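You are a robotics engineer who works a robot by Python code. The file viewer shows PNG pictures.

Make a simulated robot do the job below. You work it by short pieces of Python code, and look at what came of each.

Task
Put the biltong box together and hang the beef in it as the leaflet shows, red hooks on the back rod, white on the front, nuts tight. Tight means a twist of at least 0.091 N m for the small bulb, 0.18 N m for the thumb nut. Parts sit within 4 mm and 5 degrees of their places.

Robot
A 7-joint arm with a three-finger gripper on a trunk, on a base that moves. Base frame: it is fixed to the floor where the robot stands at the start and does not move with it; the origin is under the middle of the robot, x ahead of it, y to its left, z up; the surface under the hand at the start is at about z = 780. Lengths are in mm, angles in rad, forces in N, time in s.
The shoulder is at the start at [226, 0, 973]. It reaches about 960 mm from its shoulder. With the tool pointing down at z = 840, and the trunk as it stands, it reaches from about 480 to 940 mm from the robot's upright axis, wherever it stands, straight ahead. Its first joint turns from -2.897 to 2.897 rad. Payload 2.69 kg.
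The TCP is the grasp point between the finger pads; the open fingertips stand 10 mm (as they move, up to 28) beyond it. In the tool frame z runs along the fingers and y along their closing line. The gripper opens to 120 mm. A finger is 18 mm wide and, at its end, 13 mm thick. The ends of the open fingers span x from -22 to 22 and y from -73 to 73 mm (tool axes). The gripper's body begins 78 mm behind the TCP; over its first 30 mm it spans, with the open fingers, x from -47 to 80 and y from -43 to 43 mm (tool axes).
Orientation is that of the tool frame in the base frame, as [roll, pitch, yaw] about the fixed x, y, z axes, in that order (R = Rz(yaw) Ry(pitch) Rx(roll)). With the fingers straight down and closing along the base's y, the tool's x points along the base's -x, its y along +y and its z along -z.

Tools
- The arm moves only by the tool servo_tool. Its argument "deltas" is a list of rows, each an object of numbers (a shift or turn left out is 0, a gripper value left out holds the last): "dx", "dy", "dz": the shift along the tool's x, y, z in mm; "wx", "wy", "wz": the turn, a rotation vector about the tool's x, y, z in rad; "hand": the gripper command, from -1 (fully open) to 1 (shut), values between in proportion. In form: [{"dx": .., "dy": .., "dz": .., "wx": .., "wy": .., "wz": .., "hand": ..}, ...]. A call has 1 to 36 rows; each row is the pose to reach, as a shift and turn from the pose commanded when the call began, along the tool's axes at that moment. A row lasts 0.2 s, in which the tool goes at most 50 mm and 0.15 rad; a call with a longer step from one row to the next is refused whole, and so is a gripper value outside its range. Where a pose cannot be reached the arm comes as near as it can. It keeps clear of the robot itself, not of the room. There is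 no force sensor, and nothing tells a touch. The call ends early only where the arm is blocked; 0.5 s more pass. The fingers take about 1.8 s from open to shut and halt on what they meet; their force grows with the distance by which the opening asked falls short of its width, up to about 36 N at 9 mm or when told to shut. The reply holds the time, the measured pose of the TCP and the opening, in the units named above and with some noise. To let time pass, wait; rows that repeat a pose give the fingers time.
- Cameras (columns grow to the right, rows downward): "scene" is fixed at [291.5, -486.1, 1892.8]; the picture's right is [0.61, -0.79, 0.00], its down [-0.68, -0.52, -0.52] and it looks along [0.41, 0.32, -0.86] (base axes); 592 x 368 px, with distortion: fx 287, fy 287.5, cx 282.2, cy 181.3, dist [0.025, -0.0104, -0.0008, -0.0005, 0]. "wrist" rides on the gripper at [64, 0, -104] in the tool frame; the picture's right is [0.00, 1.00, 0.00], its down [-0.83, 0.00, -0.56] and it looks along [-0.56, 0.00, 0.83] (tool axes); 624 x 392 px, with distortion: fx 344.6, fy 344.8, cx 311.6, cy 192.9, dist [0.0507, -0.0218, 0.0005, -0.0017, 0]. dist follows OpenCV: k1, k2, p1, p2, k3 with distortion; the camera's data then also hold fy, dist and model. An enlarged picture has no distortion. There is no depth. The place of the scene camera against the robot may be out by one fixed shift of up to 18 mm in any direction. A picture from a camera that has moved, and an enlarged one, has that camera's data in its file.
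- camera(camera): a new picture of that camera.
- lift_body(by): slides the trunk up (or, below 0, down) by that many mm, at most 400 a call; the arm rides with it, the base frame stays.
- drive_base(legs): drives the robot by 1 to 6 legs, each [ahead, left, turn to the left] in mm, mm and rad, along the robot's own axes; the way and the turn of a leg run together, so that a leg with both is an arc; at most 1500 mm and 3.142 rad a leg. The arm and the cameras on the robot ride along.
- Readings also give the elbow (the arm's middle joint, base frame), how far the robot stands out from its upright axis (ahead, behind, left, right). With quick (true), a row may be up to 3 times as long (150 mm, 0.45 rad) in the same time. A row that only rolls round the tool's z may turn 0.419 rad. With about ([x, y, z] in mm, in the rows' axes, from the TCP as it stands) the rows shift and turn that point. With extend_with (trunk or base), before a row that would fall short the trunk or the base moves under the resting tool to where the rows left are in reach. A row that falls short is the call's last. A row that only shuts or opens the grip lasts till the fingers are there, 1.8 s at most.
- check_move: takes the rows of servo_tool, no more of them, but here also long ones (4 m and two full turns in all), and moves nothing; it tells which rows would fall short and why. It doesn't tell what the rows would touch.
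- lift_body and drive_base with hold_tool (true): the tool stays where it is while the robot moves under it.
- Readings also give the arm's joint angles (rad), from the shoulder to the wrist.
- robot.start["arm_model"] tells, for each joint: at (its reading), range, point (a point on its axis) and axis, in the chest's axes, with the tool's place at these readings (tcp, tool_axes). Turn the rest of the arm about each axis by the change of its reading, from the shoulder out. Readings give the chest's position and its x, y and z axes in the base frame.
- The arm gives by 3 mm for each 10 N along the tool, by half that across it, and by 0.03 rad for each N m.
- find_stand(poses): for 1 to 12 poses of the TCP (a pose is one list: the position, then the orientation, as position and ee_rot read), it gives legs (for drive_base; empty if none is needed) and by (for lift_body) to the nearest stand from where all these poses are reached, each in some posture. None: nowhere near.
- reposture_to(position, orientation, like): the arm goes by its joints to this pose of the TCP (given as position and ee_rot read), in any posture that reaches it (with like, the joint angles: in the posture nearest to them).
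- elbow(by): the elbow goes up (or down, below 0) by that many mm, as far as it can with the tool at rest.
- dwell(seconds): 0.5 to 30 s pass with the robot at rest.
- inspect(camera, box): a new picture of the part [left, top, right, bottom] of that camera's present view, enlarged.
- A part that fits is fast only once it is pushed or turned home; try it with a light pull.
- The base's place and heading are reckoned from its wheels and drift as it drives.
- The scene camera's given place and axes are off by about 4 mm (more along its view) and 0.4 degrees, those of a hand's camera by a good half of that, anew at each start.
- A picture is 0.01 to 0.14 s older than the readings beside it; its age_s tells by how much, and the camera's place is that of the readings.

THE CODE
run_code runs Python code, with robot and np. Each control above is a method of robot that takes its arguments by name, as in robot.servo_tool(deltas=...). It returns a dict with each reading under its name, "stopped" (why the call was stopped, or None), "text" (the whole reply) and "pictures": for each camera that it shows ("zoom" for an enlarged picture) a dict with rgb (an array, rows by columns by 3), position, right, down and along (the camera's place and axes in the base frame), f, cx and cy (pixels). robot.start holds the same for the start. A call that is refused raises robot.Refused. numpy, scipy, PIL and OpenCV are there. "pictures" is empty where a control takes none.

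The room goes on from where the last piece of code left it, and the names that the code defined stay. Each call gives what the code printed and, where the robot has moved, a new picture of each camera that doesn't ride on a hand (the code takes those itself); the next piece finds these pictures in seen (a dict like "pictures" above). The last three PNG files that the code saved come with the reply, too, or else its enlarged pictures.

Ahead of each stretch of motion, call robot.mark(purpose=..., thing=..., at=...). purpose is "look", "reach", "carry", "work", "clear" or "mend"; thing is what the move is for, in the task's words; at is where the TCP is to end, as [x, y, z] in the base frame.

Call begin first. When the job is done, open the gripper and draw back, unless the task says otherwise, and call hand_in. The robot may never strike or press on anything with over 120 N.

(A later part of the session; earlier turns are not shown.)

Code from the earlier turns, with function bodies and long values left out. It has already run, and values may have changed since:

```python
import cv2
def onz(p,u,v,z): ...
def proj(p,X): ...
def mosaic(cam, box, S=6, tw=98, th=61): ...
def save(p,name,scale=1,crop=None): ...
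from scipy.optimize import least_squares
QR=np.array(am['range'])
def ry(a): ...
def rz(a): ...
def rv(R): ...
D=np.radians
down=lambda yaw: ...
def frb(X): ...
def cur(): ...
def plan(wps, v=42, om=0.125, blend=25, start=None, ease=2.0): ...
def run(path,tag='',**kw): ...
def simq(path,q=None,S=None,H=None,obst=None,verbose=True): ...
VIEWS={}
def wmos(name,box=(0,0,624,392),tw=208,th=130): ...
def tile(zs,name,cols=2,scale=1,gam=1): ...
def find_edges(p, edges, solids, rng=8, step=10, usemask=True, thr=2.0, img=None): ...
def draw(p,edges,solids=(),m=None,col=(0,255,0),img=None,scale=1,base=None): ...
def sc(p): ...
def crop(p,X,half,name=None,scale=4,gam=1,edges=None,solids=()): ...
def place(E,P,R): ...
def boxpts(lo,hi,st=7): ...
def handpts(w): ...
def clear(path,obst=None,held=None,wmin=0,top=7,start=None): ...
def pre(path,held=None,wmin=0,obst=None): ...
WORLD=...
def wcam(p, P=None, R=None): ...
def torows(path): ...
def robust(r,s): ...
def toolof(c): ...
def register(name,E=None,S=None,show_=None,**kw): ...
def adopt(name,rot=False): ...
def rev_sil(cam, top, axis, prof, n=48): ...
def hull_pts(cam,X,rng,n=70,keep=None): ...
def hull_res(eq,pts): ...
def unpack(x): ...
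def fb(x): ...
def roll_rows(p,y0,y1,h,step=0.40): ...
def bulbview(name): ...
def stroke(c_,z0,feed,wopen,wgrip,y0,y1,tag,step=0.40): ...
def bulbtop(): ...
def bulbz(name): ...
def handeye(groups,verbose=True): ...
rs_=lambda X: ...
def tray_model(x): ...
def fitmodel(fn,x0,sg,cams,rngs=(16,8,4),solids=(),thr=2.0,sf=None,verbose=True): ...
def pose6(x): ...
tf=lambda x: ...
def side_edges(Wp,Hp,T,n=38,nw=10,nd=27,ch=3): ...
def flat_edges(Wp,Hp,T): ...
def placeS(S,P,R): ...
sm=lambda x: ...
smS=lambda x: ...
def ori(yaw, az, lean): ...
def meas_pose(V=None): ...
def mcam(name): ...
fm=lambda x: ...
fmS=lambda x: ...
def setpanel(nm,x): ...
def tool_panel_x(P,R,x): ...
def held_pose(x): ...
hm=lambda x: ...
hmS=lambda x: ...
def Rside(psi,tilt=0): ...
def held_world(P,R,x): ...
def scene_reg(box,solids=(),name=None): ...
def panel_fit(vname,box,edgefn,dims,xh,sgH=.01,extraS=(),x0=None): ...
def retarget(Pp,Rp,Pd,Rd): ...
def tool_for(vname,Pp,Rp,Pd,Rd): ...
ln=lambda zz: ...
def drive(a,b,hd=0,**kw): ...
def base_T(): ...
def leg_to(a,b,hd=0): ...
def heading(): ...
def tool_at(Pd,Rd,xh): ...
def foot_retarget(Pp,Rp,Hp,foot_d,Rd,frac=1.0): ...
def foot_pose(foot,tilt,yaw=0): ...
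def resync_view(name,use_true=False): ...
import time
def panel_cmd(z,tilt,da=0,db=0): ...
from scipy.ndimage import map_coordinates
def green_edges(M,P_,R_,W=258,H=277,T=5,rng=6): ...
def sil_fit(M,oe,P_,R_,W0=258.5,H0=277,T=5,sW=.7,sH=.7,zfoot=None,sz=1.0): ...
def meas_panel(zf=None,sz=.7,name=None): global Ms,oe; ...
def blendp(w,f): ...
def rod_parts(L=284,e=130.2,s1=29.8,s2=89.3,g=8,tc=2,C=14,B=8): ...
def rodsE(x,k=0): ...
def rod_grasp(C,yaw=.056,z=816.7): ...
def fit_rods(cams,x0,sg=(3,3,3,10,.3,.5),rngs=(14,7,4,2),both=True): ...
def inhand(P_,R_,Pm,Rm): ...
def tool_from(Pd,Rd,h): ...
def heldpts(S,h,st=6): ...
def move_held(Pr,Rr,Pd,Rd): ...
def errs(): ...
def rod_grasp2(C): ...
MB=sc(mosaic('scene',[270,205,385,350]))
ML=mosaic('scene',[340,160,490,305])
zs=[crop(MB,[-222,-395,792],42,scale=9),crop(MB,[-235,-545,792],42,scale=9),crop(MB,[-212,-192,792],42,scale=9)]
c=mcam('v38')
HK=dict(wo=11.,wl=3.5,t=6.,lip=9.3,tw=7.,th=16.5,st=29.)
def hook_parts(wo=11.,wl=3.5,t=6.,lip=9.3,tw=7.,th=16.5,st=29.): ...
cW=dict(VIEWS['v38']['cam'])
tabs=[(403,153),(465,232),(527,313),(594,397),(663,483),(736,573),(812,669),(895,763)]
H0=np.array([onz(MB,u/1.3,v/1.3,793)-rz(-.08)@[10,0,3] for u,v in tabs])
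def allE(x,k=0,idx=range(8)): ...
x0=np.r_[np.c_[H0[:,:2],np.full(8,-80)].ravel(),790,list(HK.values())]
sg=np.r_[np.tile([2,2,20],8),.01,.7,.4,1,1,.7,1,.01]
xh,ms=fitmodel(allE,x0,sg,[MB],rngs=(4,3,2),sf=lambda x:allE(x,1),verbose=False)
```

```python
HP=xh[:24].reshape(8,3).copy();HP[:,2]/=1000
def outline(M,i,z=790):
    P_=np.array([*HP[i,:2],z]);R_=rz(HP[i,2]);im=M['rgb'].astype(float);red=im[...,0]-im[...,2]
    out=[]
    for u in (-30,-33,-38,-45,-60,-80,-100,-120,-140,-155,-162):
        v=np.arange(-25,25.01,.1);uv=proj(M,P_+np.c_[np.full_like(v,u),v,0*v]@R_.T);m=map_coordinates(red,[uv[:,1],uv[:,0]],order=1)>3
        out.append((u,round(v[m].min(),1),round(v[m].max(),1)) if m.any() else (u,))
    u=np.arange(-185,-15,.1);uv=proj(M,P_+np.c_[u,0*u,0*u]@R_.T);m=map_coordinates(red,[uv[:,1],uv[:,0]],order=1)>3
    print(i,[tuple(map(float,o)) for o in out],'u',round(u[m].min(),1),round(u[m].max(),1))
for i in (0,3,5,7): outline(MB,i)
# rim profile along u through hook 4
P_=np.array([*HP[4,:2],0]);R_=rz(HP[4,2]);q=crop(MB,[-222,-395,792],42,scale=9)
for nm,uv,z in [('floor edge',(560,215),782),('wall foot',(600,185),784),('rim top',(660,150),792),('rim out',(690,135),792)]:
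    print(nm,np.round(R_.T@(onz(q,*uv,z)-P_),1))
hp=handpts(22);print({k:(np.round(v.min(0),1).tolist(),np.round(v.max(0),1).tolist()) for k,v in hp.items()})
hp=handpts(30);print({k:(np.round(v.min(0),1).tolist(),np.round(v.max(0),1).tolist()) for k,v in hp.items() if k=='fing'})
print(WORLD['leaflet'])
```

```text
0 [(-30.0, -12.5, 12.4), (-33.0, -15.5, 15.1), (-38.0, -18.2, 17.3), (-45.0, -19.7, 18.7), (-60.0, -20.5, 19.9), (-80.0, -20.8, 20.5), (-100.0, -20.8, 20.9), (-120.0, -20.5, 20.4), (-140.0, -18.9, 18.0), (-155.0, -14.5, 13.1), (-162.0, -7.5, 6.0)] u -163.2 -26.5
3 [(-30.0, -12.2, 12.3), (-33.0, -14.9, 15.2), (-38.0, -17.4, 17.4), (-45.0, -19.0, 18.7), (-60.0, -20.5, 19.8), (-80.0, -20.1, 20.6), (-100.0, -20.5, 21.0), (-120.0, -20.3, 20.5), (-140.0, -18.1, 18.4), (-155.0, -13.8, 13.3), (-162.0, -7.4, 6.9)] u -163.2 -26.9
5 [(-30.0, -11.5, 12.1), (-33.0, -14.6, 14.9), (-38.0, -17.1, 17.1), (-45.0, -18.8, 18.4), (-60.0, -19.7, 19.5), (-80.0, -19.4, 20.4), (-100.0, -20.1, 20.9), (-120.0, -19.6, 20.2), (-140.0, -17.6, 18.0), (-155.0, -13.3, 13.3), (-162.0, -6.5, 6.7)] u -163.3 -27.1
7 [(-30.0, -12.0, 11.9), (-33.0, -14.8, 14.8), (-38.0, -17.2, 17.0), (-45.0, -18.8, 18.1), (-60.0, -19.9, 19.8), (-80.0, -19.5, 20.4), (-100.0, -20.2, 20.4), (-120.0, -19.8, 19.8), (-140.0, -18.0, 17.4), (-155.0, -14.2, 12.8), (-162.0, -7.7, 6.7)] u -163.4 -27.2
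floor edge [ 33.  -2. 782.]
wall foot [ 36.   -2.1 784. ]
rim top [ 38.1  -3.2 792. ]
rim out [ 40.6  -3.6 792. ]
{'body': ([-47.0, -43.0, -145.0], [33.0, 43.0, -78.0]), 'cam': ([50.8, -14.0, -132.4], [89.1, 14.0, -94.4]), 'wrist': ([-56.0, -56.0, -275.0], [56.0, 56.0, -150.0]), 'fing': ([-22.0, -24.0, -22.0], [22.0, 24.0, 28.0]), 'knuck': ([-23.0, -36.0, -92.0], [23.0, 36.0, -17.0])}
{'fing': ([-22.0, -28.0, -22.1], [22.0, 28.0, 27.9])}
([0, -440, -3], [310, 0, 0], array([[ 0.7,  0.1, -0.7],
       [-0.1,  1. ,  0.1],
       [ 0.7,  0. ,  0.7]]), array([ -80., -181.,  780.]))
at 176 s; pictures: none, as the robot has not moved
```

```python
def beefR(psi,th): return rz(D(psi-90))@ry(-D(th))
MEAT=[]
for u,w_ in [(-27,8),(-30,12),(-33,15),(-38,17.5),(-45,19),*[(uu,20.3) for uu in range(-52,-125,-7)],(-132,19.3),(-140,18.2),(-148,16),(-155,13.5),(-161,8),(-163.5,3)]:
    for t in np.linspace(0,2*np.pi,20,endpoint=False):
        c_,s_=np.cos(t),np.sin(t);MEAT.append([u,w_*np.sign(c_)*abs(c_)**.8,8*min(1,(w_/20.3)**.5)*np.sign(s_)*abs(s_)**.8])
MEAT=np.array(MEAT)
HOOKP=np.vstack([boxpts(s[0],s[1],2.5) for s in hook_parts(t=5)[1]])
BEEFP=np.vstack([MEAT,HOOKP])
U0=5.;PIV=np.array([-1.5,0,0]);DEP=21.5   # TCP height over hook centre
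RT180=down(np.pi)
def hb_nom(thp):
    # beef pose in tool frame after pivot thp
    Pt=np.array([U0,0,DEP]);Rb=ry(-D(thp));Pb=PIV-Rb@PIV
    return inhand(Pb,Rb,Pt,RT180)
def bw(P,psi,th,h,w=None):
    t=tool_from(np.array(P,float),beefR(psi,th),h);return t
def red_path(i,s,h,thp,psi0=70):
    Rl=rz(HP[i,2]);P0_=np.array([*HP[i,:2],790.]);ps=90+np.degrees(HP[i,2]);L=156
    Ptop=P0_+Rl@[-L*(1-np.cos(D(thp))),0,L*np.sin(D(thp))+3]
    n=np.array([-np.sin(D(psi0)),np.cos(D(psi0)),0])
    def bytail(T,psi,th): return np.array(T,float)+beefR(psi,th)@[163,0,0]
    W=[(Ptop+[0,0,35],ps,thp+10),(np.array([-235,(Ptop[1]+s)/2-10,1095]),78,100),
       (bytail([-75,s,1078],psi0,115),psi0,115),(bytail([45,s,1074],psi0,110),psi0,110),(bytail([63,s,1058],psi0,105),psi0,105),
       (bytail([66,s,1000],psi0,95),psi0,95),(np.array([61,s,1110]),psi0,90),(np.array([60,s,1072]),psi0-10,90),(np.array([40,s,1071.5]),0,90),(np.array([40,s,1058.5]),0,90)]
    return bw(Ptop,ps,thp,h),[bw(*w,h) for w in W]
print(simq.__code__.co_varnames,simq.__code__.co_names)
thp=55;h=hb_nom(thp);print(h[0]);heldM=BEEFP@h[1].T+h[0]
SL_=[-89.3,-29.8,29.8,89.3]
p,R=cur()
for i in range(4):
    g=np.array([*HP[i,:2],790.])+rz(HP[i,2])@[U0,0,DEP];Rg=down(np.pi+HP[i,2])
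    st_,W=red_path(i,SL_[i],h,thp)
    pa=plan([(p-R[:,2]*50,R),(np.array([-170,-60,1120]),ori(135,135,20)),(g+[0,0,130],Rg),(g,Rg),st_])
    pb=plan(W,start=st_,blend=8)
    print('---',i,len(pa),len(pb));simq(pa);simq(pa+pb);clear(pb,held=heldM,wmin=22,start=st_)
```

```text
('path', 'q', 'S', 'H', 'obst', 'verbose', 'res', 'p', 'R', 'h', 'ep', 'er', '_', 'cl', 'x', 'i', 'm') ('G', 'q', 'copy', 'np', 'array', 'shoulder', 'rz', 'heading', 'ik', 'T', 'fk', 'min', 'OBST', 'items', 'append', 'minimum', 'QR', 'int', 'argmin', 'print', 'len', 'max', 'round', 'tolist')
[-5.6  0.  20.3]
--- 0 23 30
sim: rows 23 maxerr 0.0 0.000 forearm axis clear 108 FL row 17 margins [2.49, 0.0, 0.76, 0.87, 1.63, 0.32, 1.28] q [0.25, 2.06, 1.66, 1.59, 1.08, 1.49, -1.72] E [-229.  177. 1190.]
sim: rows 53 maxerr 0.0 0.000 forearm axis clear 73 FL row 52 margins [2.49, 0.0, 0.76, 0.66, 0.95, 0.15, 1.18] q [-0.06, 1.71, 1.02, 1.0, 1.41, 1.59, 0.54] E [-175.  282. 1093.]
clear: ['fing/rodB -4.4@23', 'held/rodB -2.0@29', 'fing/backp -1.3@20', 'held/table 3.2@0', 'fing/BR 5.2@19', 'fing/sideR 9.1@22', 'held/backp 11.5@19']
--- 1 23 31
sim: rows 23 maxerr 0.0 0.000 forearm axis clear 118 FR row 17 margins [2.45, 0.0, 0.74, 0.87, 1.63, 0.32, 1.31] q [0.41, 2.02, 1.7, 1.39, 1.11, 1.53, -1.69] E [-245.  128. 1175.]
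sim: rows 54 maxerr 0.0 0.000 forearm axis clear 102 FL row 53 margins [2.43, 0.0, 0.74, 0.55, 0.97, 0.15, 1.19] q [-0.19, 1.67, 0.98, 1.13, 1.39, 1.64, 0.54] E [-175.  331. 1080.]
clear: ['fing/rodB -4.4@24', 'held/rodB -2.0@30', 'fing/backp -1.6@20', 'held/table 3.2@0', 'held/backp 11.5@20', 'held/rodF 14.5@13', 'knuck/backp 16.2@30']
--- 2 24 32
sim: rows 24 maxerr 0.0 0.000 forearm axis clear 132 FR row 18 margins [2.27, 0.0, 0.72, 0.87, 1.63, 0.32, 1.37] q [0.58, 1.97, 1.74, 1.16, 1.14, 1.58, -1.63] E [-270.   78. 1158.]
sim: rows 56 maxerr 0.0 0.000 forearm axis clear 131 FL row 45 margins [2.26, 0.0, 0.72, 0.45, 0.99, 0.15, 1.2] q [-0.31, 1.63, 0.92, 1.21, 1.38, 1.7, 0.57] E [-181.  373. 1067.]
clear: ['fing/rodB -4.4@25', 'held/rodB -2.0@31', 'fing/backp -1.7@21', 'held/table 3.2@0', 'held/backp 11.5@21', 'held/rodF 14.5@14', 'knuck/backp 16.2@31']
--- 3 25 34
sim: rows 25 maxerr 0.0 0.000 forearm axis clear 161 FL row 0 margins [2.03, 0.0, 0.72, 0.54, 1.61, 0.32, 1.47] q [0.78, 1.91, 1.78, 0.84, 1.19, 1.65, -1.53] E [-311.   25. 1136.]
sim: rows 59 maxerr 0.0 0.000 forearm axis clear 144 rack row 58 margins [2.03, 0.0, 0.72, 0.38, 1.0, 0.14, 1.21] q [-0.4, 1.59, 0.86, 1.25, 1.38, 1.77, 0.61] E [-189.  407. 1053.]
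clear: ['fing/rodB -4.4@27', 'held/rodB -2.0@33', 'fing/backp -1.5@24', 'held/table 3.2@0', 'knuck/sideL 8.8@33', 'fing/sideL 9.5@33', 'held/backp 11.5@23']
at 176 s; pictures: none, as the robot has not moved
```

```python
print(np.round(QR,2).tolist())
import heapq
def rod_solids(a,b=0):
    S=[([a-3.9,b-143.5,1050.1],[a+3.9,b+143.5,1057.9])]
    for y in [130.2,21.8,37.8,81.3,97.3]:
        for sg_ in(-1,1):
            S.append(([a-6.5,b+sg_*y-.8,1047.5],[a+6.5,b+sg_*y+.8,1060.5]));S.append(([a-5.2,b+sg_*y-1.6,1048.8],[a+5.2,b+sg_*y+1.6,1059.2]))
    return S
def dist_boxes(X,S):
    m=1e9
    for lo,hi in S:
        d=np.maximum(np.array(lo)-X,X-np.array(hi));dd=np.linalg.norm(np.maximum(d,0),axis=1)+np.minimum(d.max(1),0);m=min(m,dd.min())
    return m
def tips(w=22):
    out=[]
    for x0_,x1_,sy in [(-9,9,-1),(-22,-4,1),(4,22,1)]:
        y0_,y1_=sorted([sy*w/2,sy*(w/2+13)]);out.append(boxpts([x0_,y0_,-15],[x1_,y1_,28],2.2))
    return np.vstack(out)
def hb_opt(opt,thp,u0,dep):
    Rt=RT180 if opt=='A' else down(0);Pt=np.array([u0,0,28-dep]);piv=np.array([u0-6.5,0,0]);Rb=ry(-D(thp));return inhand(piv-Rb@piv,Rb,Pt,Rt)
def widest(opt,thp,u0,dep,s=-29.8,ar=40):
    h=hb_opt(opt,thp,u0,dep);T=(tips()-h[0])@h[1];X0=np.vstack([T,BEEFP[BEEFP[:,0]>-75]])
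    S=[q for q in rod_solids(ar) if q[0][1]<s+45 and q[1][1]>s-45]+[([84.5,-129,800],[89.5,129,1077.6])]
    Z=np.r_[np.arange(1066,1082,1.),84+1000,1087,1091,1096,1102,1110];A=np.arange(ar,ar+28,2.);PS=np.arange(0,91,15.)
    C=np.zeros((len(Z),len(A),len(PS)))
    for k,ps in enumerate(PS):
        Xr=X0@beefR(ps,90).T
        for j,a in enumerate(A):
            Xa=Xr+[a,s,0];Xa=Xa[(Xa[:,0]<ar+16)&(Xa[:,0]>ar-16)|(Xa[:,0]>75)]
            for i,z in enumerate(Z):
                Y=Xa+[0,0,z];Y=Y[(Y[:,2]<1090)&((Y[:,2]>1038)&(Y[:,2]<1070)|(Y[:,0]>75))];C[i,j,k]=min(9,dist_boxes(Y,S)) if len(Y) else 9
    best_={};pq=[(-C[-1,j,k],0,(len(Z)-1,j,k),None) for j in range(len(A)) for k in range(3,len(PS))];heapq.heapify(pq)
    while pq:
        c,n,u,par=heapq.heappop(pq)
        if u in best_: continue
        best_[u]=par
        if u[1]==0 and u[2]==0: break
        for d in np.ndindex(3,3,3):
            v=(u[0]+d[0]-1,u[1]+d[1]-1,u[2]+d[2]-1)
            if all(0<=v[t]<C.shape[t] for t in range(3)) and v not in best_: heapq.heappush(pq,(max(c,-C[v]),n+1,v,u))
    P_=[]
    while u: P_.append((int(Z[u[0]]),int(A[u[1]]),int(PS[u[2]]),round(float(C[u]),1)));u=best_[u]
    print(opt,thp,u0,dep,'clear %.1f'%-c,P_[::-1]);return C,Z,A,PS
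t0=time.time()
for a_ in [('A',55,5,6.5),('A',60,7,5.5),('A',65,7.5,5),('B',55,5,6.5)]: widest(*a_)
print(time.time()-t0)
```

```text
[[-2.86, 2.86], [-1.15, 2.16], [-2.57, 2.57], [0.03, 2.57], [-2.86, 2.86], [-2.01, 2.01], [-3.0, 3.0]]
A 55 5 6.5 clear 0.8 [(1110, 62, 90, 7.8), (1102, 62, 90, 7.8), (1096, 60, 90, 6.1), (1091, 60, 75, 4.5), (1087, 58, 90, 4.4), (1084, 56, 90, 2.8), (1081, 54, 90, 1.6), (1080, 56, 75, 1.4), (1079, 56, 60, 1.0), (1078, 56, 60, 1.0), (1077, 56, 45, 0.8), (1076, 54, 30, 1.5), (1075, 52, 30, 1.4), (1075, 50, 30, 1.0), (1074, 48, 30, 1.0), (1073, 46, 15, 0.8), (1072, 44, 15, 2.8), (1071, 42, 0, 2.5), (1070, 40, 0, 3.6)]
A 60 7 5.5 clear 2.0 [(1110, 64, 90, 9.0), (1102, 64, 90, 9.0), (1096, 64, 90, 9.0), (1091, 64, 90, 9.0), (1087, 64, 90, 9.0), (1084, 64, 90, 9.0), (1081, 62, 90, 9.0), (1080, 62, 90, 8.3), (1079, 60, 90, 7.2), (1078, 58, 90, 5.7), (1077, 56, 90, 4.3), (1076, 56, 75, 3.0), (1075, 54, 60, 2.5), (1074, 54, 45, 2.0), (1073, 52, 30, 2.2), (1072, 50, 30, 2.2), (1072, 48, 30, 2.2), (1072, 46, 30, 2.2), (1071, 44, 15, 2.3), (1070, 42, 0, 2.5), (1069, 40, 0, 3.6)]
A 65 7.5 5 clear 2.2 [(1110, 64, 90, 9.0), (1102, 64, 90, 9.0), (1096, 64, 90, 9.0), (1091, 64, 90, 9.0), (1087, 64, 75, 8.5), (1084, 62, 90, 8.5), (1081, 62, 90, 8.5), (1080, 62, 90, 7.6), (1079, 60, 90, 7.2), (1078, 58, 90, 5.7), (1077, 56, 90, 4.3), (1076, 54, 90, 2.8), (1075, 54, 75, 2.7), (1074, 54, 60, 2.5), (1073, 54, 60, 2.4), (1072, 52, 45, 2.2), (1072, 50, 30, 2.2), (1073, 48, 15, 2.3), (1072, 46, 0, 2.6), (1071, 44, 15, 2.3), (1070, 42, 0, 2.7), (1069, 40, 0, 3.6)]
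B 55 5 6.5 clear 2.0 [(1110, 64, 90, 9.0), (1102, 64, 90, 9.0), (1096, 64, 90, 9.0), (1091, 64, 90, 9.0), (1087, 62, 90, 8.4), (1084, 60, 90, 6.5), (1081, 58, 90, 5.1), (1080, 58, 90, 5.1), (1079, 58, 90, 4.4), (1078, 58, 75, 4.2), (1077, 58, 75, 3.8), (1076, 56, 75, 3.0), (1075, 56, 75, 3.4), (1074, 54, 75, 3.0), (1073, 52, 60, 2.0), (1072, 50, 60, 2.2), (1072, 48, 45, 2.2), (1072, 46, 30, 2.2), (1071, 44, 15, 2.3), (1070, 42, 0, 3.2), (1069, 40, 0, 3.6)]
3.21775484085083
at 176 s; pictures: none, as the robot has not moved
```

```python
U0=7.;DEP=22.5;THP=60
def hook_grasp(P_,yaw): return np.array(P_,float)+rz(yaw)@[U0,0,DEP],down(np.pi+yaw)
g,Rg=hook_grasp([*HP[0,:2],790.],HP[0,2]);p,R=cur()
path=plan([(p-R[:,2]*48,R),(np.array([-150,-20,1125]),ori(120,120,18),26),(np.array([-215,-160,990]),ori(165,135,5),30),(g+[0,0,85],Rg,30),(g+[0,0,32],Rg,30)],blend=25)
r=pre(path);print(len(path))
if 'every row' in r['text']:
    robot.mark(purpose='reach',thing='beef with red hook',at=frb(g).tolist())
    run(path,'to hook')
    V=wmos('v49');save(V,'w.png',.8)
```

```text
sim: rows 18 maxerr 0.0 0.000 forearm axis clear 111 FR row 17 margins [2.43, 0.0, 0.73, 0.88, 1.69, 0.32, 1.42] q [0.26, 1.94, 1.84, 1.49, 1.17, 1.35, -1.59] E [-212.  170. 1146.]
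clear: ['fing/rodF 3.0@0', 'knuck/rodF 30.7@0', 'cam/FR 33.5@14', 'fing/table 33.6@17', 'fing/rodB 49.4@0', 'cam/sideR 56.6@14', 'knuck/rodB 57.7@0']
check: every row is in reach
18
to hook t=180.0 tcp(box) [-211.  -185.3  842.9] err [-0.1  0.4 -1.6] rerr(mrad) [ 3.3 -4.3 -5.3] w=29.9 q=[0.23, 1.78, 1.66, 1.5, 1.36, 1.5, -1.63] E [-196.  175. 1096.] chestz 1030 stop=None
at 180 s; pictures: scene, w.png
```

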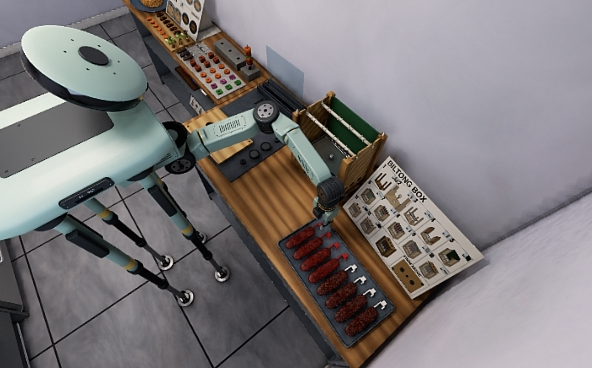

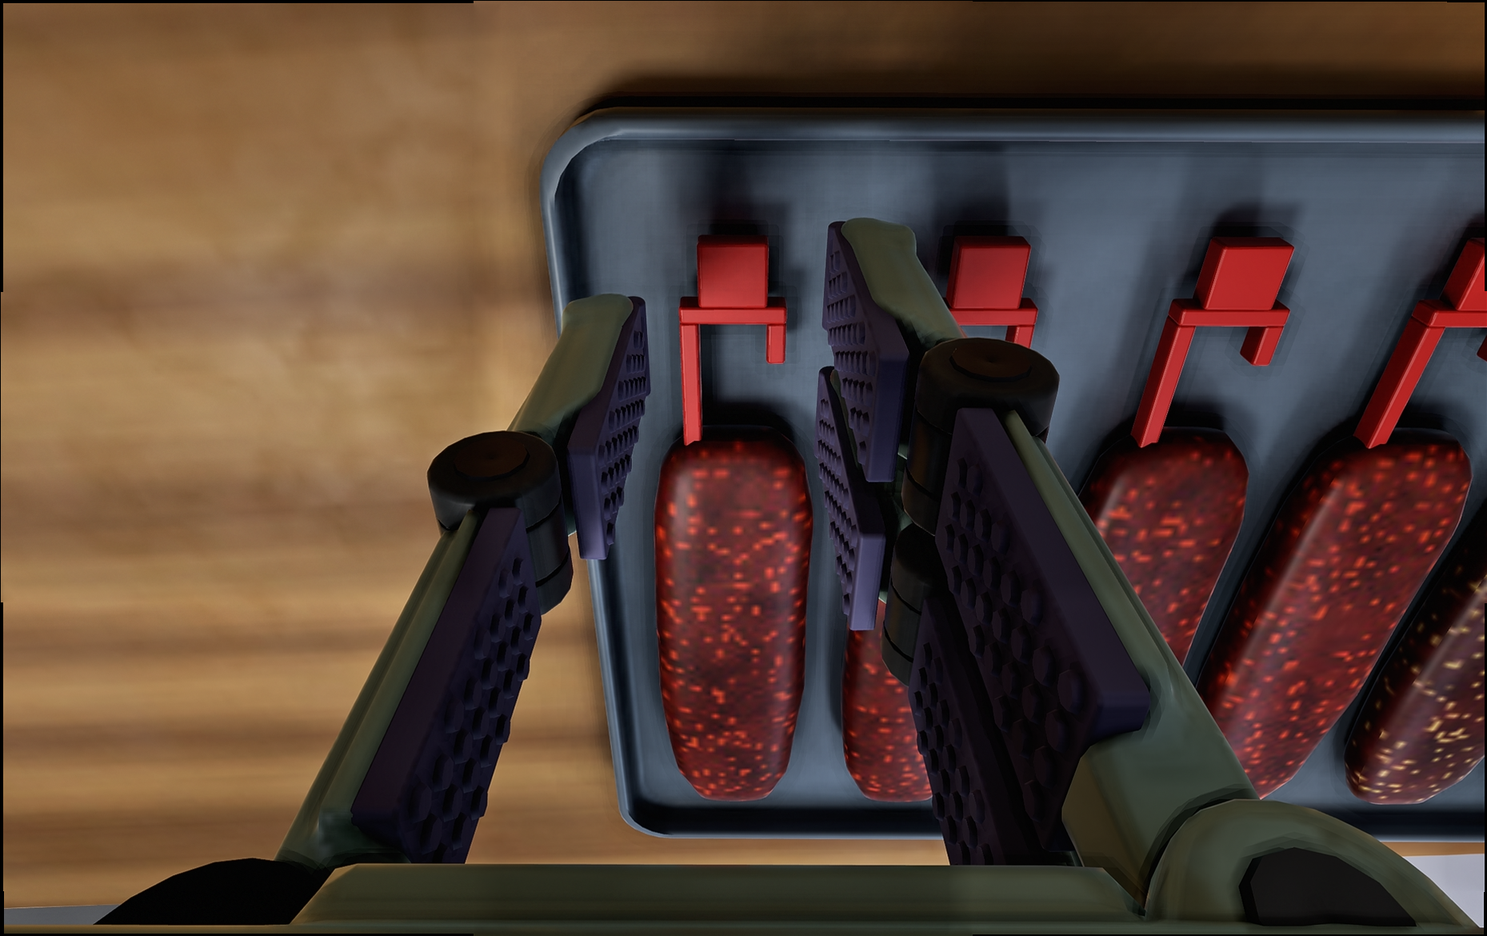

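```python
c=mcam('v49');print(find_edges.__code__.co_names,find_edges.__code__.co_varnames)
def fE(x,k=0):
    E_,S_=hook_parts(*x[-7:]);out=[]
    for i in range(4):
        P_=np.array([HP[i,0]+x[0]+x[5+i],HP[i,1]+x[1]+x[9+i],x[2]]);R_=rz(HP[i,2]+x[3]/1000)@ry(x[4]/1000);out+=place(E_,P_,R_) if k==0 else placeS(S_,P_,R_)
    return out
x0=np.r_[0,0,789,0,0,np.zeros(8),11,3.6,5,9,7,16.7,27]
sg=np.r_[3,3,3,10,10,np.full(4,.3),np.full(4,.1),.7,.4,1,1,.7,1,.01]
x,ms=fitmodel(fE,x0,sg,[c],rngs=(10,5,3,2),sf=lambda x:fE(x,1))
tile([draw(crop(c,[*HP[0,:2],790]-np.array([6,0,0]),(130,150),scale=3.3),fE(x),fE(x,1)),draw(crop(c,[*HP[2,:2],790]-np.array([6,0,0]),(130,150),scale=3.3),fE(x),fE(x,1))],'w.png')
```

```text
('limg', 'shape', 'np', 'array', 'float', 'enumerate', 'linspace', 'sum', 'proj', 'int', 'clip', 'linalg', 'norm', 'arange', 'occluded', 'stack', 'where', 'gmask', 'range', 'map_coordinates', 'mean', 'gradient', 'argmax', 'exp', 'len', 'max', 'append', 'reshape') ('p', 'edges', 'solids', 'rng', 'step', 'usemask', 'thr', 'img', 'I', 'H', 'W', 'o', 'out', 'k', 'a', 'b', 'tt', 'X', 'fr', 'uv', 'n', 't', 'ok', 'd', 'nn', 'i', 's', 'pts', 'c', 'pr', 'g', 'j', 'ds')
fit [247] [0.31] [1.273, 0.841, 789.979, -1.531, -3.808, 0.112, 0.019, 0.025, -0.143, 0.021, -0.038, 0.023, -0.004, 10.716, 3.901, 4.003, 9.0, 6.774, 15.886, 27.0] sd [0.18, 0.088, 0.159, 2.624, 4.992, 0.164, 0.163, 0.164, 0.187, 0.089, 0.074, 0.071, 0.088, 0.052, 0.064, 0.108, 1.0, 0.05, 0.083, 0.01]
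at 180 s; pictures: w.png
```

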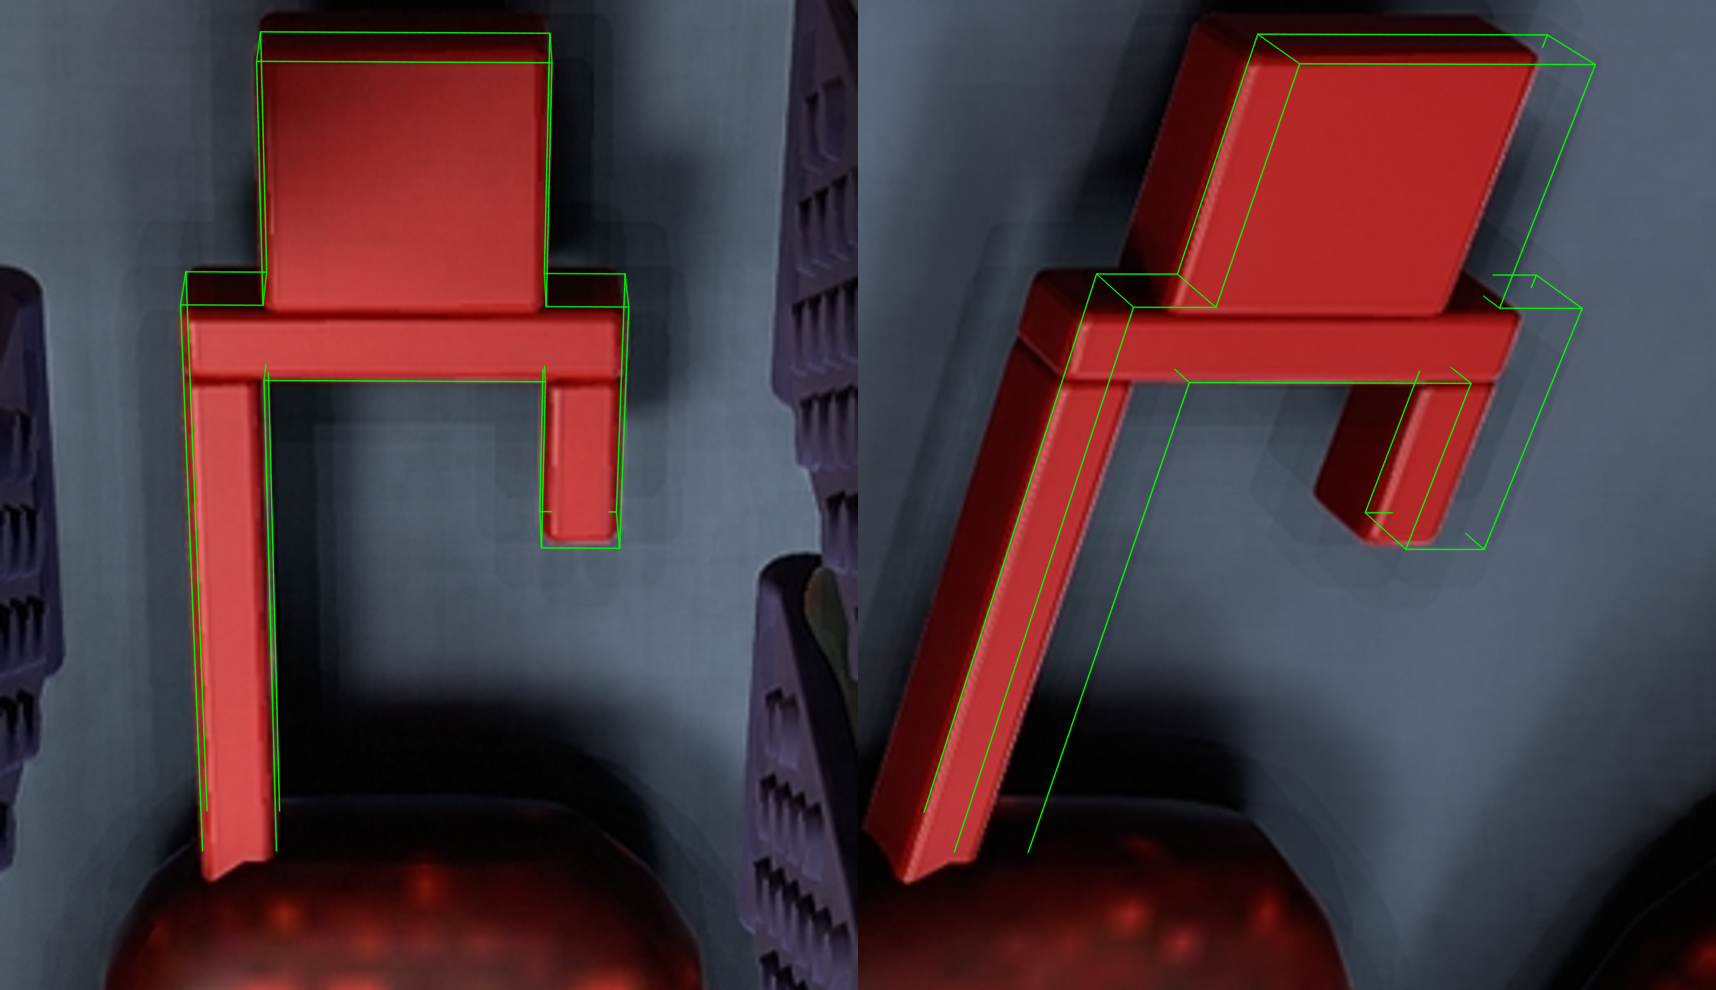

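```python
from scipy.spatial import ConvexHull
from scipy.ndimage import gaussian_filter
def score_img(p,kind):
    key='sc_'+kind
    if key in p and p[key].shape==p['rgb'].shape[:2]: return p[key]
    im=gaussian_filter(p['rgb'].astype(np.float32),(.7,.7,0));R_,G_,B_=im[...,0],im[...,1],im[...,2]
    if kind=='red': s=np.clip((R_-np.maximum(G_,B_))/(R_+G_+B_+25)*3,-.2,.6)/.8
    elif kind=='meat': s=np.clip((R_-1.5*G_)/(R_+G_+B_+20)*4,-.4,.4)/.8
    elif kind=='white': s=np.clip(im.min(2)/160,0,1)
    elif kind=='dark': s=-np.log(im.mean(2)+8)
    elif kind=='wood': s=np.clip((R_-B_)/(R_+G_+B_+25)*4,-.1,.8)
    p[key]=s;return s
def sil_samples(p,parts,occl=(),step=5,use=None):
    hs=[]
    for V_ in list(parts)+list(occl):
        uv=proj(p,V_);H_=ConvexHull(uv);hs.append((uv,H_))
    out=[]
    for k in range(len(parts)):
        if use is not None and k not in use: continue
        uv,H_=hs[k];vs=H_.vertices
        for i,j in zip(vs,np.roll(vs,-1)):
            d=uv[j]-uv[i];L=np.linalg.norm(d)
            if L<1.5: continue
            n=np.array([d[1],-d[0]])/L;m=max(1,int(L/step));t=(np.arange(m)+.5)/m;U=uv[i]+t[:,None]*d;ok=np.ones(m,bool)
            for k2,(uv2,H2) in enumerate(hs):
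                if k2!=k:
                    for o in (0,2.5): ok&=((U+o*n)@H2.equations[:,:2].T+H2.equations[:,2]).max(1)>1
            out+=[(k,i,j,tt,*n,*u) for tt,u in zip(t[ok],U[ok])]
    return np.array(out).reshape(-1,8)
def sil_meas(p,smp,kind,rng,thr=.25,usemask=True):
    I=score_img(p,kind);H,W=I.shape;s=np.arange(-rng-2,rng+2.01,.5)
    U=smp[:,6:8];N=smp[:,4:6];ok=(U[:,0]>rng+4)&(U[:,0]<W-rng-5)&(U[:,1]>rng+4)&(U[:,1]<H-rng-5);smp=smp[ok];U=U[ok];N=N[ok]
    if not len(smp): return np.zeros((0,10))
    T=np.c_[-N[:,1],N[:,0]];pr=0
    for o in(-1.5,0,1.5):
        Q=U[:,None]+s[None,:,None]*N[:,None]+o*T[:,None];pr=pr+map_coordinates(I,[Q[...,1],Q[...,0]],order=1)/3
    g=pr[:,:-6]-pr[:,6:];sc_=s[3:-3];gw=g*np.exp(-.5*(sc_/(1.3*rng))**2);j=gw.argmax(1);ok=(g[np.arange(len(j)),j]>thr)&(j>0)&(j<len(sc_)-1)
    e=[]
    for r_,jj in zip(range(len(j)),j):
        lo,hi=max(0,jj-4),min(len(sc_),jj+5);w=np.clip(g[r_,lo:hi]-.5*g[r_,jj],0,None);e.append((w@sc_[lo:hi])/max(w.sum(),1e-9))
    M_=U+np.array(e)[:,None]*N
    return np.c_[smp,M_][ok]
def sil_res(p,parts,m):
    if not len(m): return np.zeros(0)
    X=np.array([parts[int(k)][int(i)]*(1-t)+parts[int(k)][int(j)]*t for k,i,j,t in m[:,:4]]) if False else None
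    off=np.cumsum([0]+[len(q) for q in parts]);A=np.vstack(parts);uv=proj(p,A);k=m[:,0].astype(int);i=off[k]+m[:,1].astype(int);j=off[k]+m[:,2].astype(int);t=m[:,3:4]
    return ((uv[i]*(1-t)+uv[j]*t-m[:,8:10])*m[:,4:6]).sum(1)
def silfit(fn,x0,sg,obs,rngs=(14,7,4,3),verbose=True):
    # obs: list of dict(cam,kind,use,occl,w,thr,rs)
    x0=np.array(x0,float);x=x0.copy();sg=np.array(sg,float)
    for rng in rngs:
        P_=fn(x);ms=[sil_meas(o['cam'],sil_samples(o['cam'],P_,o.get('occl',()),o.get('step',5),o.get('use')),o['kind'],max(2,rng*o.get('rs',1)),o.get('thr',.25)) for o in obs]
        def f(x):
            P_=fn(x);return np.concatenate([robust(sil_res(o['cam'],P_,m),max(rng/4,.7))*o.get('w',1) for o,m in zip(obs,ms)]+[(x-x0)/sg*1.5])
        so=least_squares(f,x,x_scale=sg);x=so.x
    sd=np.sqrt(np.diag(np.linalg.inv(so.jac.T@so.jac)))*1.5
    if verbose: print('sil',[len(m) for m in ms],[round(float(np.median(np.abs(sil_res(o['cam'],fn(x),m)))),2) if len(m) else None for o,m in zip(obs,ms)],np.round(x,2).tolist(),'sd',np.round(sd,2).tolist())
    return x,ms
def corners(lo,hi): return np.array([[(lo,hi)[i][0],(lo,hi)[j][1],(lo,hi)[k][2]] for i in(0,1) for j in(0,1) for k in(0,1)],float)
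def drawsil(p,parts,occl=(),col=(0,255,0),img=None):
    im=(p['rgb'] if img is None else img).copy()
    for u,v in sil_samples(p,parts,occl,step=3)[:,6:8]: cv2.circle(im,(int(round(u*16)),int(round(v*16))),10,col,-1,cv2.LINE_AA,4)
    return im
def fing_hulls(P,R,w,m=1.0):
    out=[]
    for x0_,x1_,sy in [(-9,9,-1),(-22,-4,1),(4,22,1)]:
        y0_,y1_=sorted([sy*(w/2-.3),sy*(w/2+13+m)]);out.append(corners([x0_-m*.5,y0_,-20],[x1_+m*.5,y1_,28.5])@R.T+P)
        k=corners([x0_-m-1,sy*(w/2+2),-35],[x1_+m+1,sy*(w/2+21),-14]);b=corners([x0_-m,sy*21,-90],[x1_+m,sy*44,-75]);out.append(np.vstack([k,b])@R.T+P)
    out.append(corners([-30,-60,-100],[33,60,-79])@R.T+P)
    return out
def hookV(P_,R_,*d,**kw): return [corners(*s)@R_.T+P_ for s in hook_parts(*d,**kw)[1]]
Pm,Rm=meas_pose(VIEWS['v49']);occ=fing_hulls(Pm,Rm,30)
def fV(x):
    out=[]
    for i in range(4): out+=hookV(np.array([HP[i,0]+x[0]+x[5+i],HP[i,1]+x[1]+x[9+i],x[2]]),rz(HP[i,2]+x[3]/1000)@ry(x[4]/1000),*x[-7:])
    return out
x0=np.r_[0,0.8,787,0,0,np.zeros(8),11,3.6,5,9,7,16.7,24]
sg=np.r_[3,3,3,10,20,np.full(4,.3),np.full(4,.1),.7,.4,1,1,.7,1,.01]
x,ms=silfit(fV,x0,sg,[dict(cam=c,kind='red',occl=occ)])
tile([drawsil(crop(c,[*HP[i,:2],788]-np.array([6,0,0]),(130,150),scale=3.3),fV(x),occ) for i in (0,2)],'w.png')
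save(drawsil(c,occ),'s.png',.6)
```

```text
sil [360] [0.34] [-0.2, 1.13, 785.61, -2.85, 5.18, 0.03, 0.02, -0.04, -0.02, -0.02, 0.04, -0.03, 0.01, 11.06, 4.05, 5.19, 9.05, 7.09, 16.83, 24.0] sd [0.7, 0.1, 0.15, 2.58, 4.68, 0.16, 0.17, 0.17, 0.19, 0.09, 0.07, 0.06, 0.09, 0.05, 0.07, 0.11, 0.69, 0.04, 0.69, 0.01]
at 180 s; pictures: w.png, s.png
```

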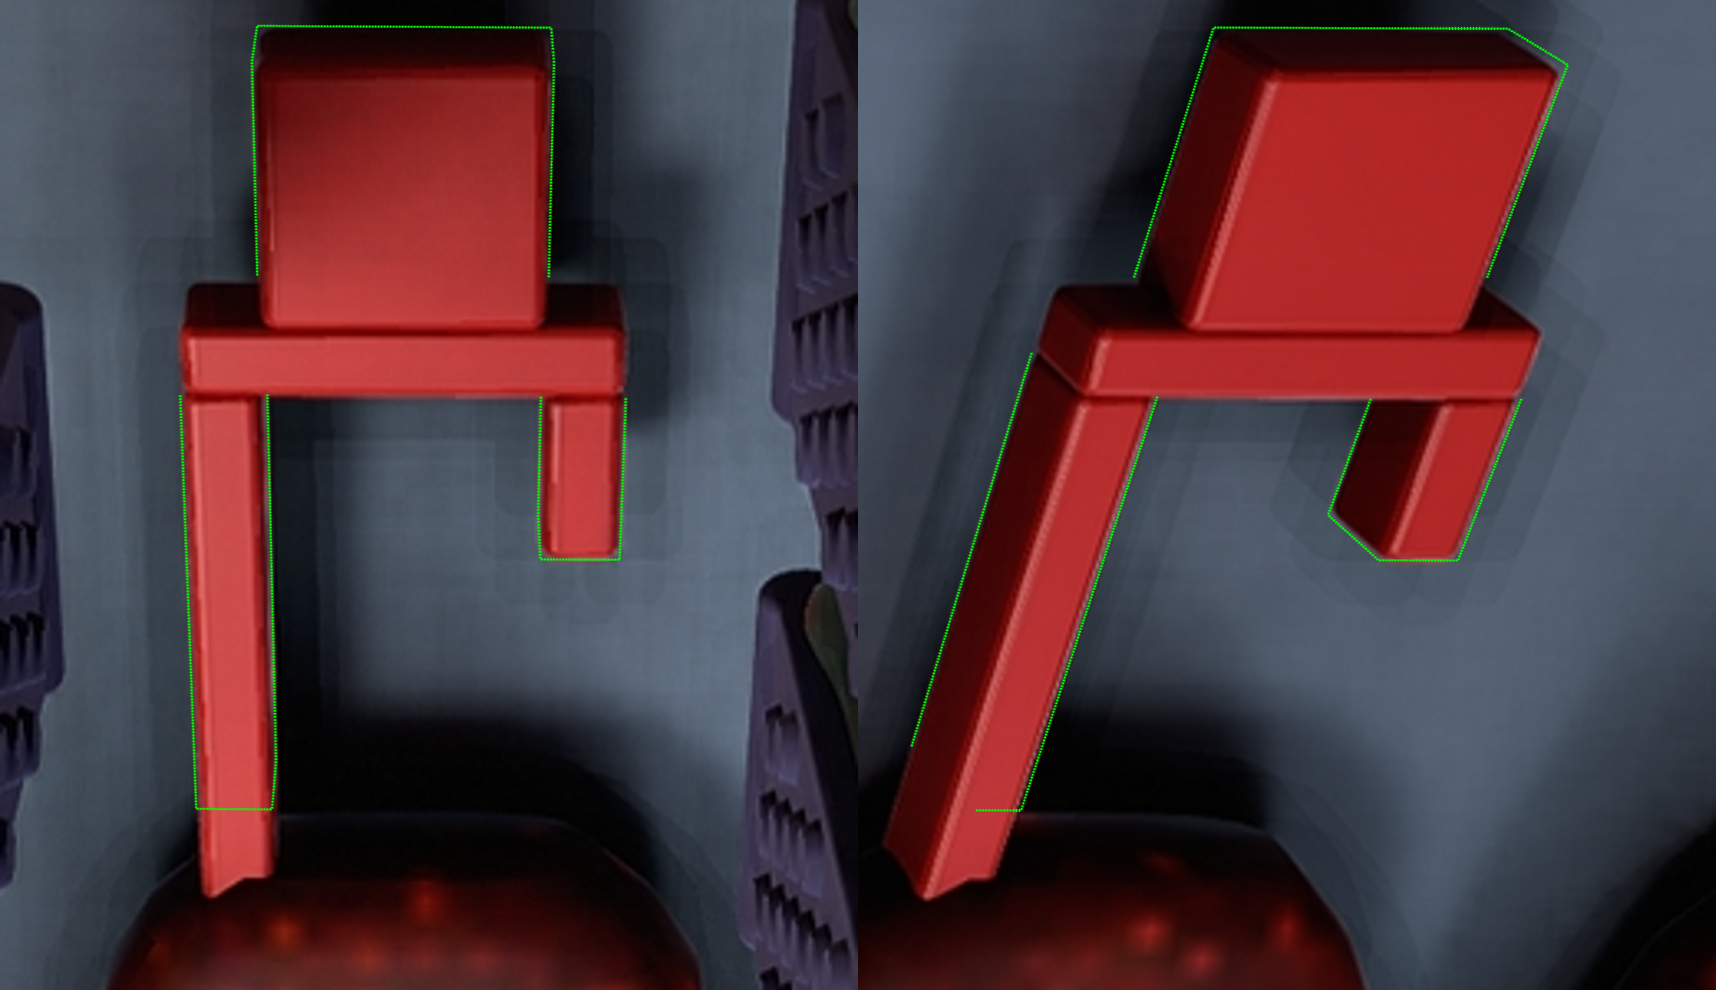

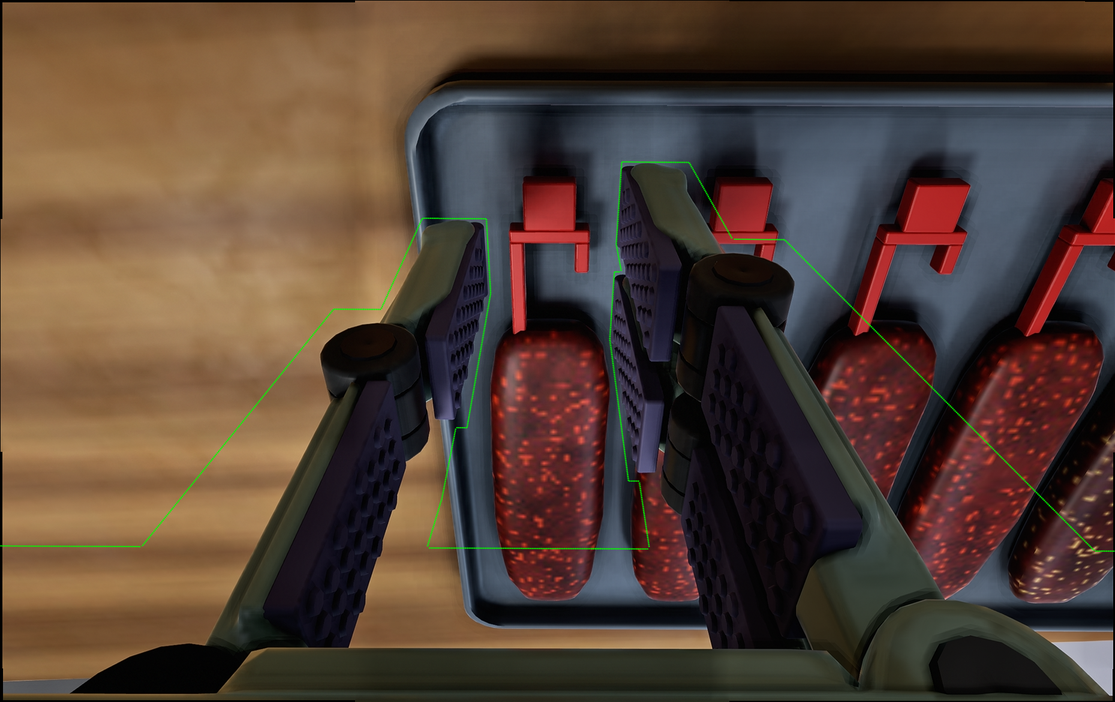

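```python
def hook_parts2(wo=10.85,wl=3.6,t=4.8,lip=8.8,tw=6.85,th=16.6,st=24.):
    return [([-st,wo-wl,-t/2],[0,wo,t/2]),([0,-wo,-t/2],[wl,wo,t/2]),([-lip,-wo,-t/2],[0,-wo+wl,t/2]),([wl,-tw,-t/2],[th,tw,t/2])]
def hookV(P_,R_,*d,**kw): return [corners(*s)@R_.T+P_ for s in hook_parts2(*d,**kw)]
def ortho(p,P_,R_,us,vs,z,ch):
    U_,V_=np.meshgrid(us,vs,indexing='ij');X=np.c_[U_.ravel(),V_.ravel(),0*U_.ravel()]@R_.T+[P_[0],P_[1],z];uv=proj(p,X)
    return map_coordinates(p['rgb'][...,ch].astype(float),[uv[:,1],uv[:,0]],order=1).reshape(U_.shape)
def sweep(pa,pb,i,us,vs,zs,ch=0,hp=True):
    best_=[]
    for z in zs:
        A=ortho(pa,HP[i],rz(HP[i,2]),us,vs,z,ch);A=gaussian_filter(A,1.5)-(gaussian_filter(A,8) if hp else A.mean())
        for dv in np.arange(-2,2.01,.25):
            B=ortho(pb,HP[i],rz(HP[i,2]),us,vs+dv,z,ch);B=gaussian_filter(B,1)-(gaussian_filter(B,8) if hp else B.mean())
            best_.append(((A*B).sum()/np.sqrt((A*A).sum()*(B*B).sum()),z,dv))
    return np.round(max(best_),2)
for i in (0,2):
    print('tab',i,sweep(c,MB,i,np.arange(-13,21,.3),np.arange(-14,14,.3),np.arange(782,796,.25),hp=False))
    for u0_ in (-50,-75,-100,-125):
        print(i,u0_,sweep(c,MB,i,np.arange(u0_-14,u0_+10,.3),np.arange(-6,6,.3),np.arange(784,802,.25)))
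crop(c,[-185,-175,785],(260,120),name='w.png',scale=3,gam=.6)
crop(MB,[-190,-175,785],(100,70),name='s.png',scale=7,gam=.7)
```

```text
tab 0 [  0.9 790.   -1.2]
0 -50 [  0.9 794.   -1. ]
0 -75 [  1. 794.  -1.]
0 -100 [  1.  794.5  -1. ]
0 -125 [  0.8 794.   -0.8]
tab 2 [  0.9 789.8  -2. ]
2 -50 [  0.9 794.   -1.8]
2 -75 [  0.4 793.8  -1. ]
2 -100 [  0.2 801.8  -0.2]
2 -125 [  0.3 786.   -0.8]
at 180 s; pictures: w.png, s.png
```

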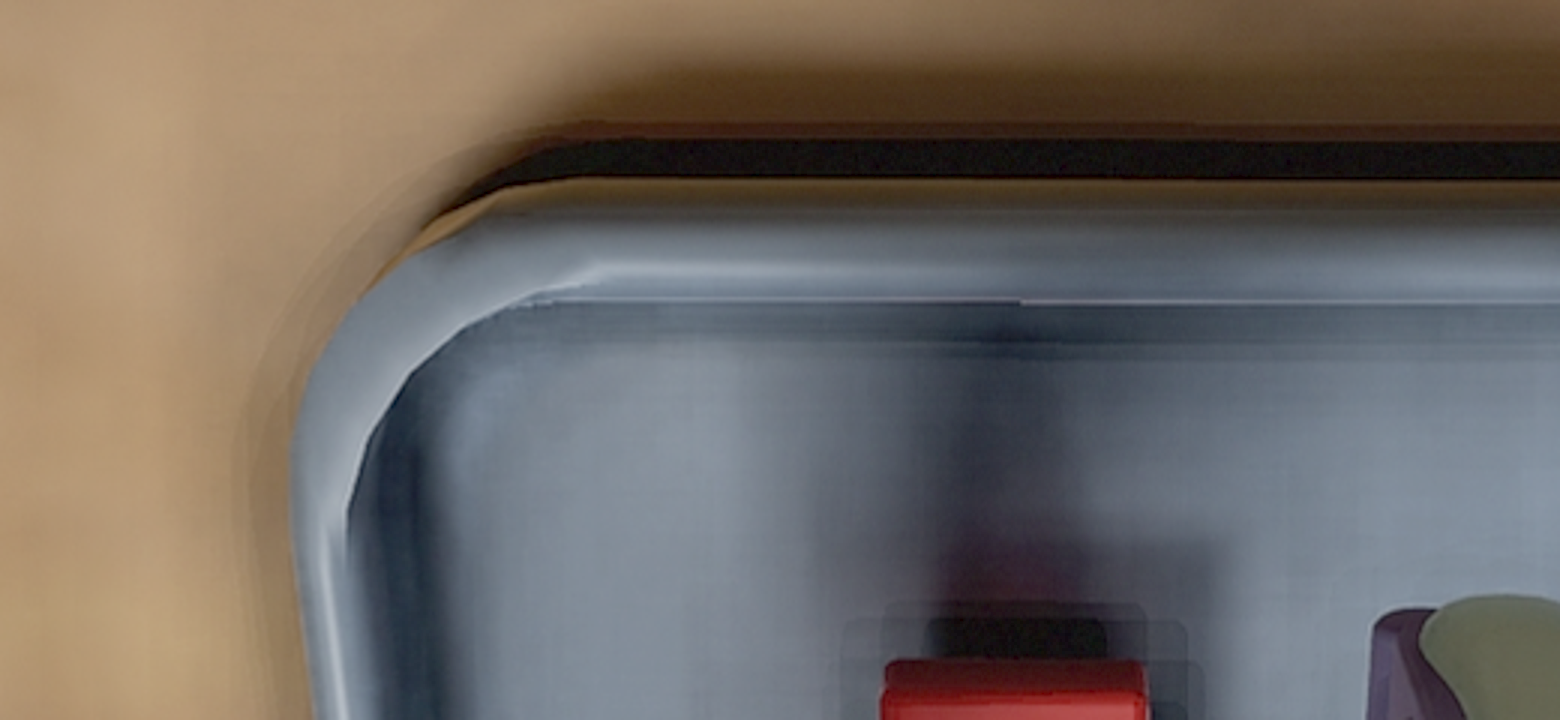

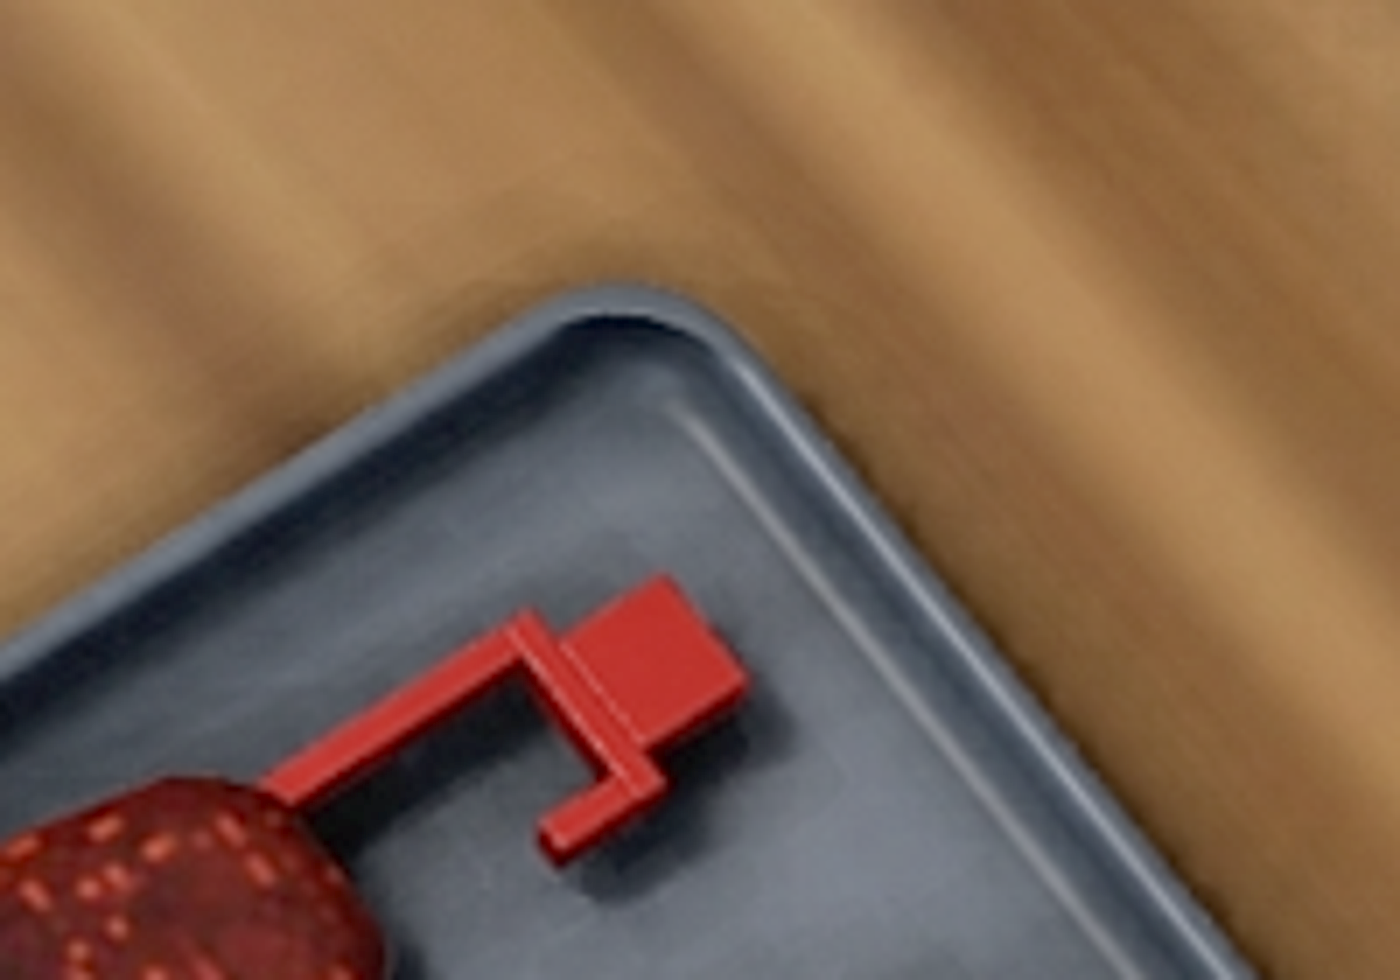

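```python
_old_score=score_img
def score_img(p,kind):
    if kind=='red2':
        key='sc_red2'
        if key in p and p[key].shape==p['rgb'].shape[:2]: return p[key]
        im=gaussian_filter(p['rgb'].astype(np.float32),(.5,.5,0));d=im[...,0]-(im[...,1]+im[...,2])/2
        loc=cv2.dilate(d,np.ones((7,7),np.uint8));p[key]=d/np.maximum(loc,35);return p[key]
    return _old_score(p,kind)
x0=np.r_[0,0.8,786,0,0,np.zeros(8),11,3.6,5,9,7,16.7,24]
x,ms=silfit(fV,x0,sg,[dict(cam=c,kind='red2',occl=occ)],rngs=(5,3,3))
tile([drawsil(crop(c,[*HP[i,:2],786]-np.array([6,0,0]),(130,150),scale=3.3),fV(x),occ) for i in (0,2)],'w.png')
p,R=cur();print('meas-cmd',Pm-p,rv(Rm@R.T)*1000)
```

```text
sil [443] [0.14] [-0.36, 1.17, 785.67, -4.09, 0.35, 0.08, 0.04, -0.03, -0.09, -0.01, 0.02, -0.01, 0.0, 10.92, 3.77, 5.14, 8.89, 6.91, 16.86, 24.0] sd [0.17, 0.08, 0.15, 2.09, 3.69, 0.16, 0.16, 0.16, 0.16, 0.09, 0.07, 0.06, 0.09, 0.04, 0.06, 0.1, 0.11, 0.03, 0.07, 0.01]
meas-cmd [ 0.4  0.1 -2.2] [ 3.1 -3.7 -5.5]
at 180 s; pictures: w.png
```

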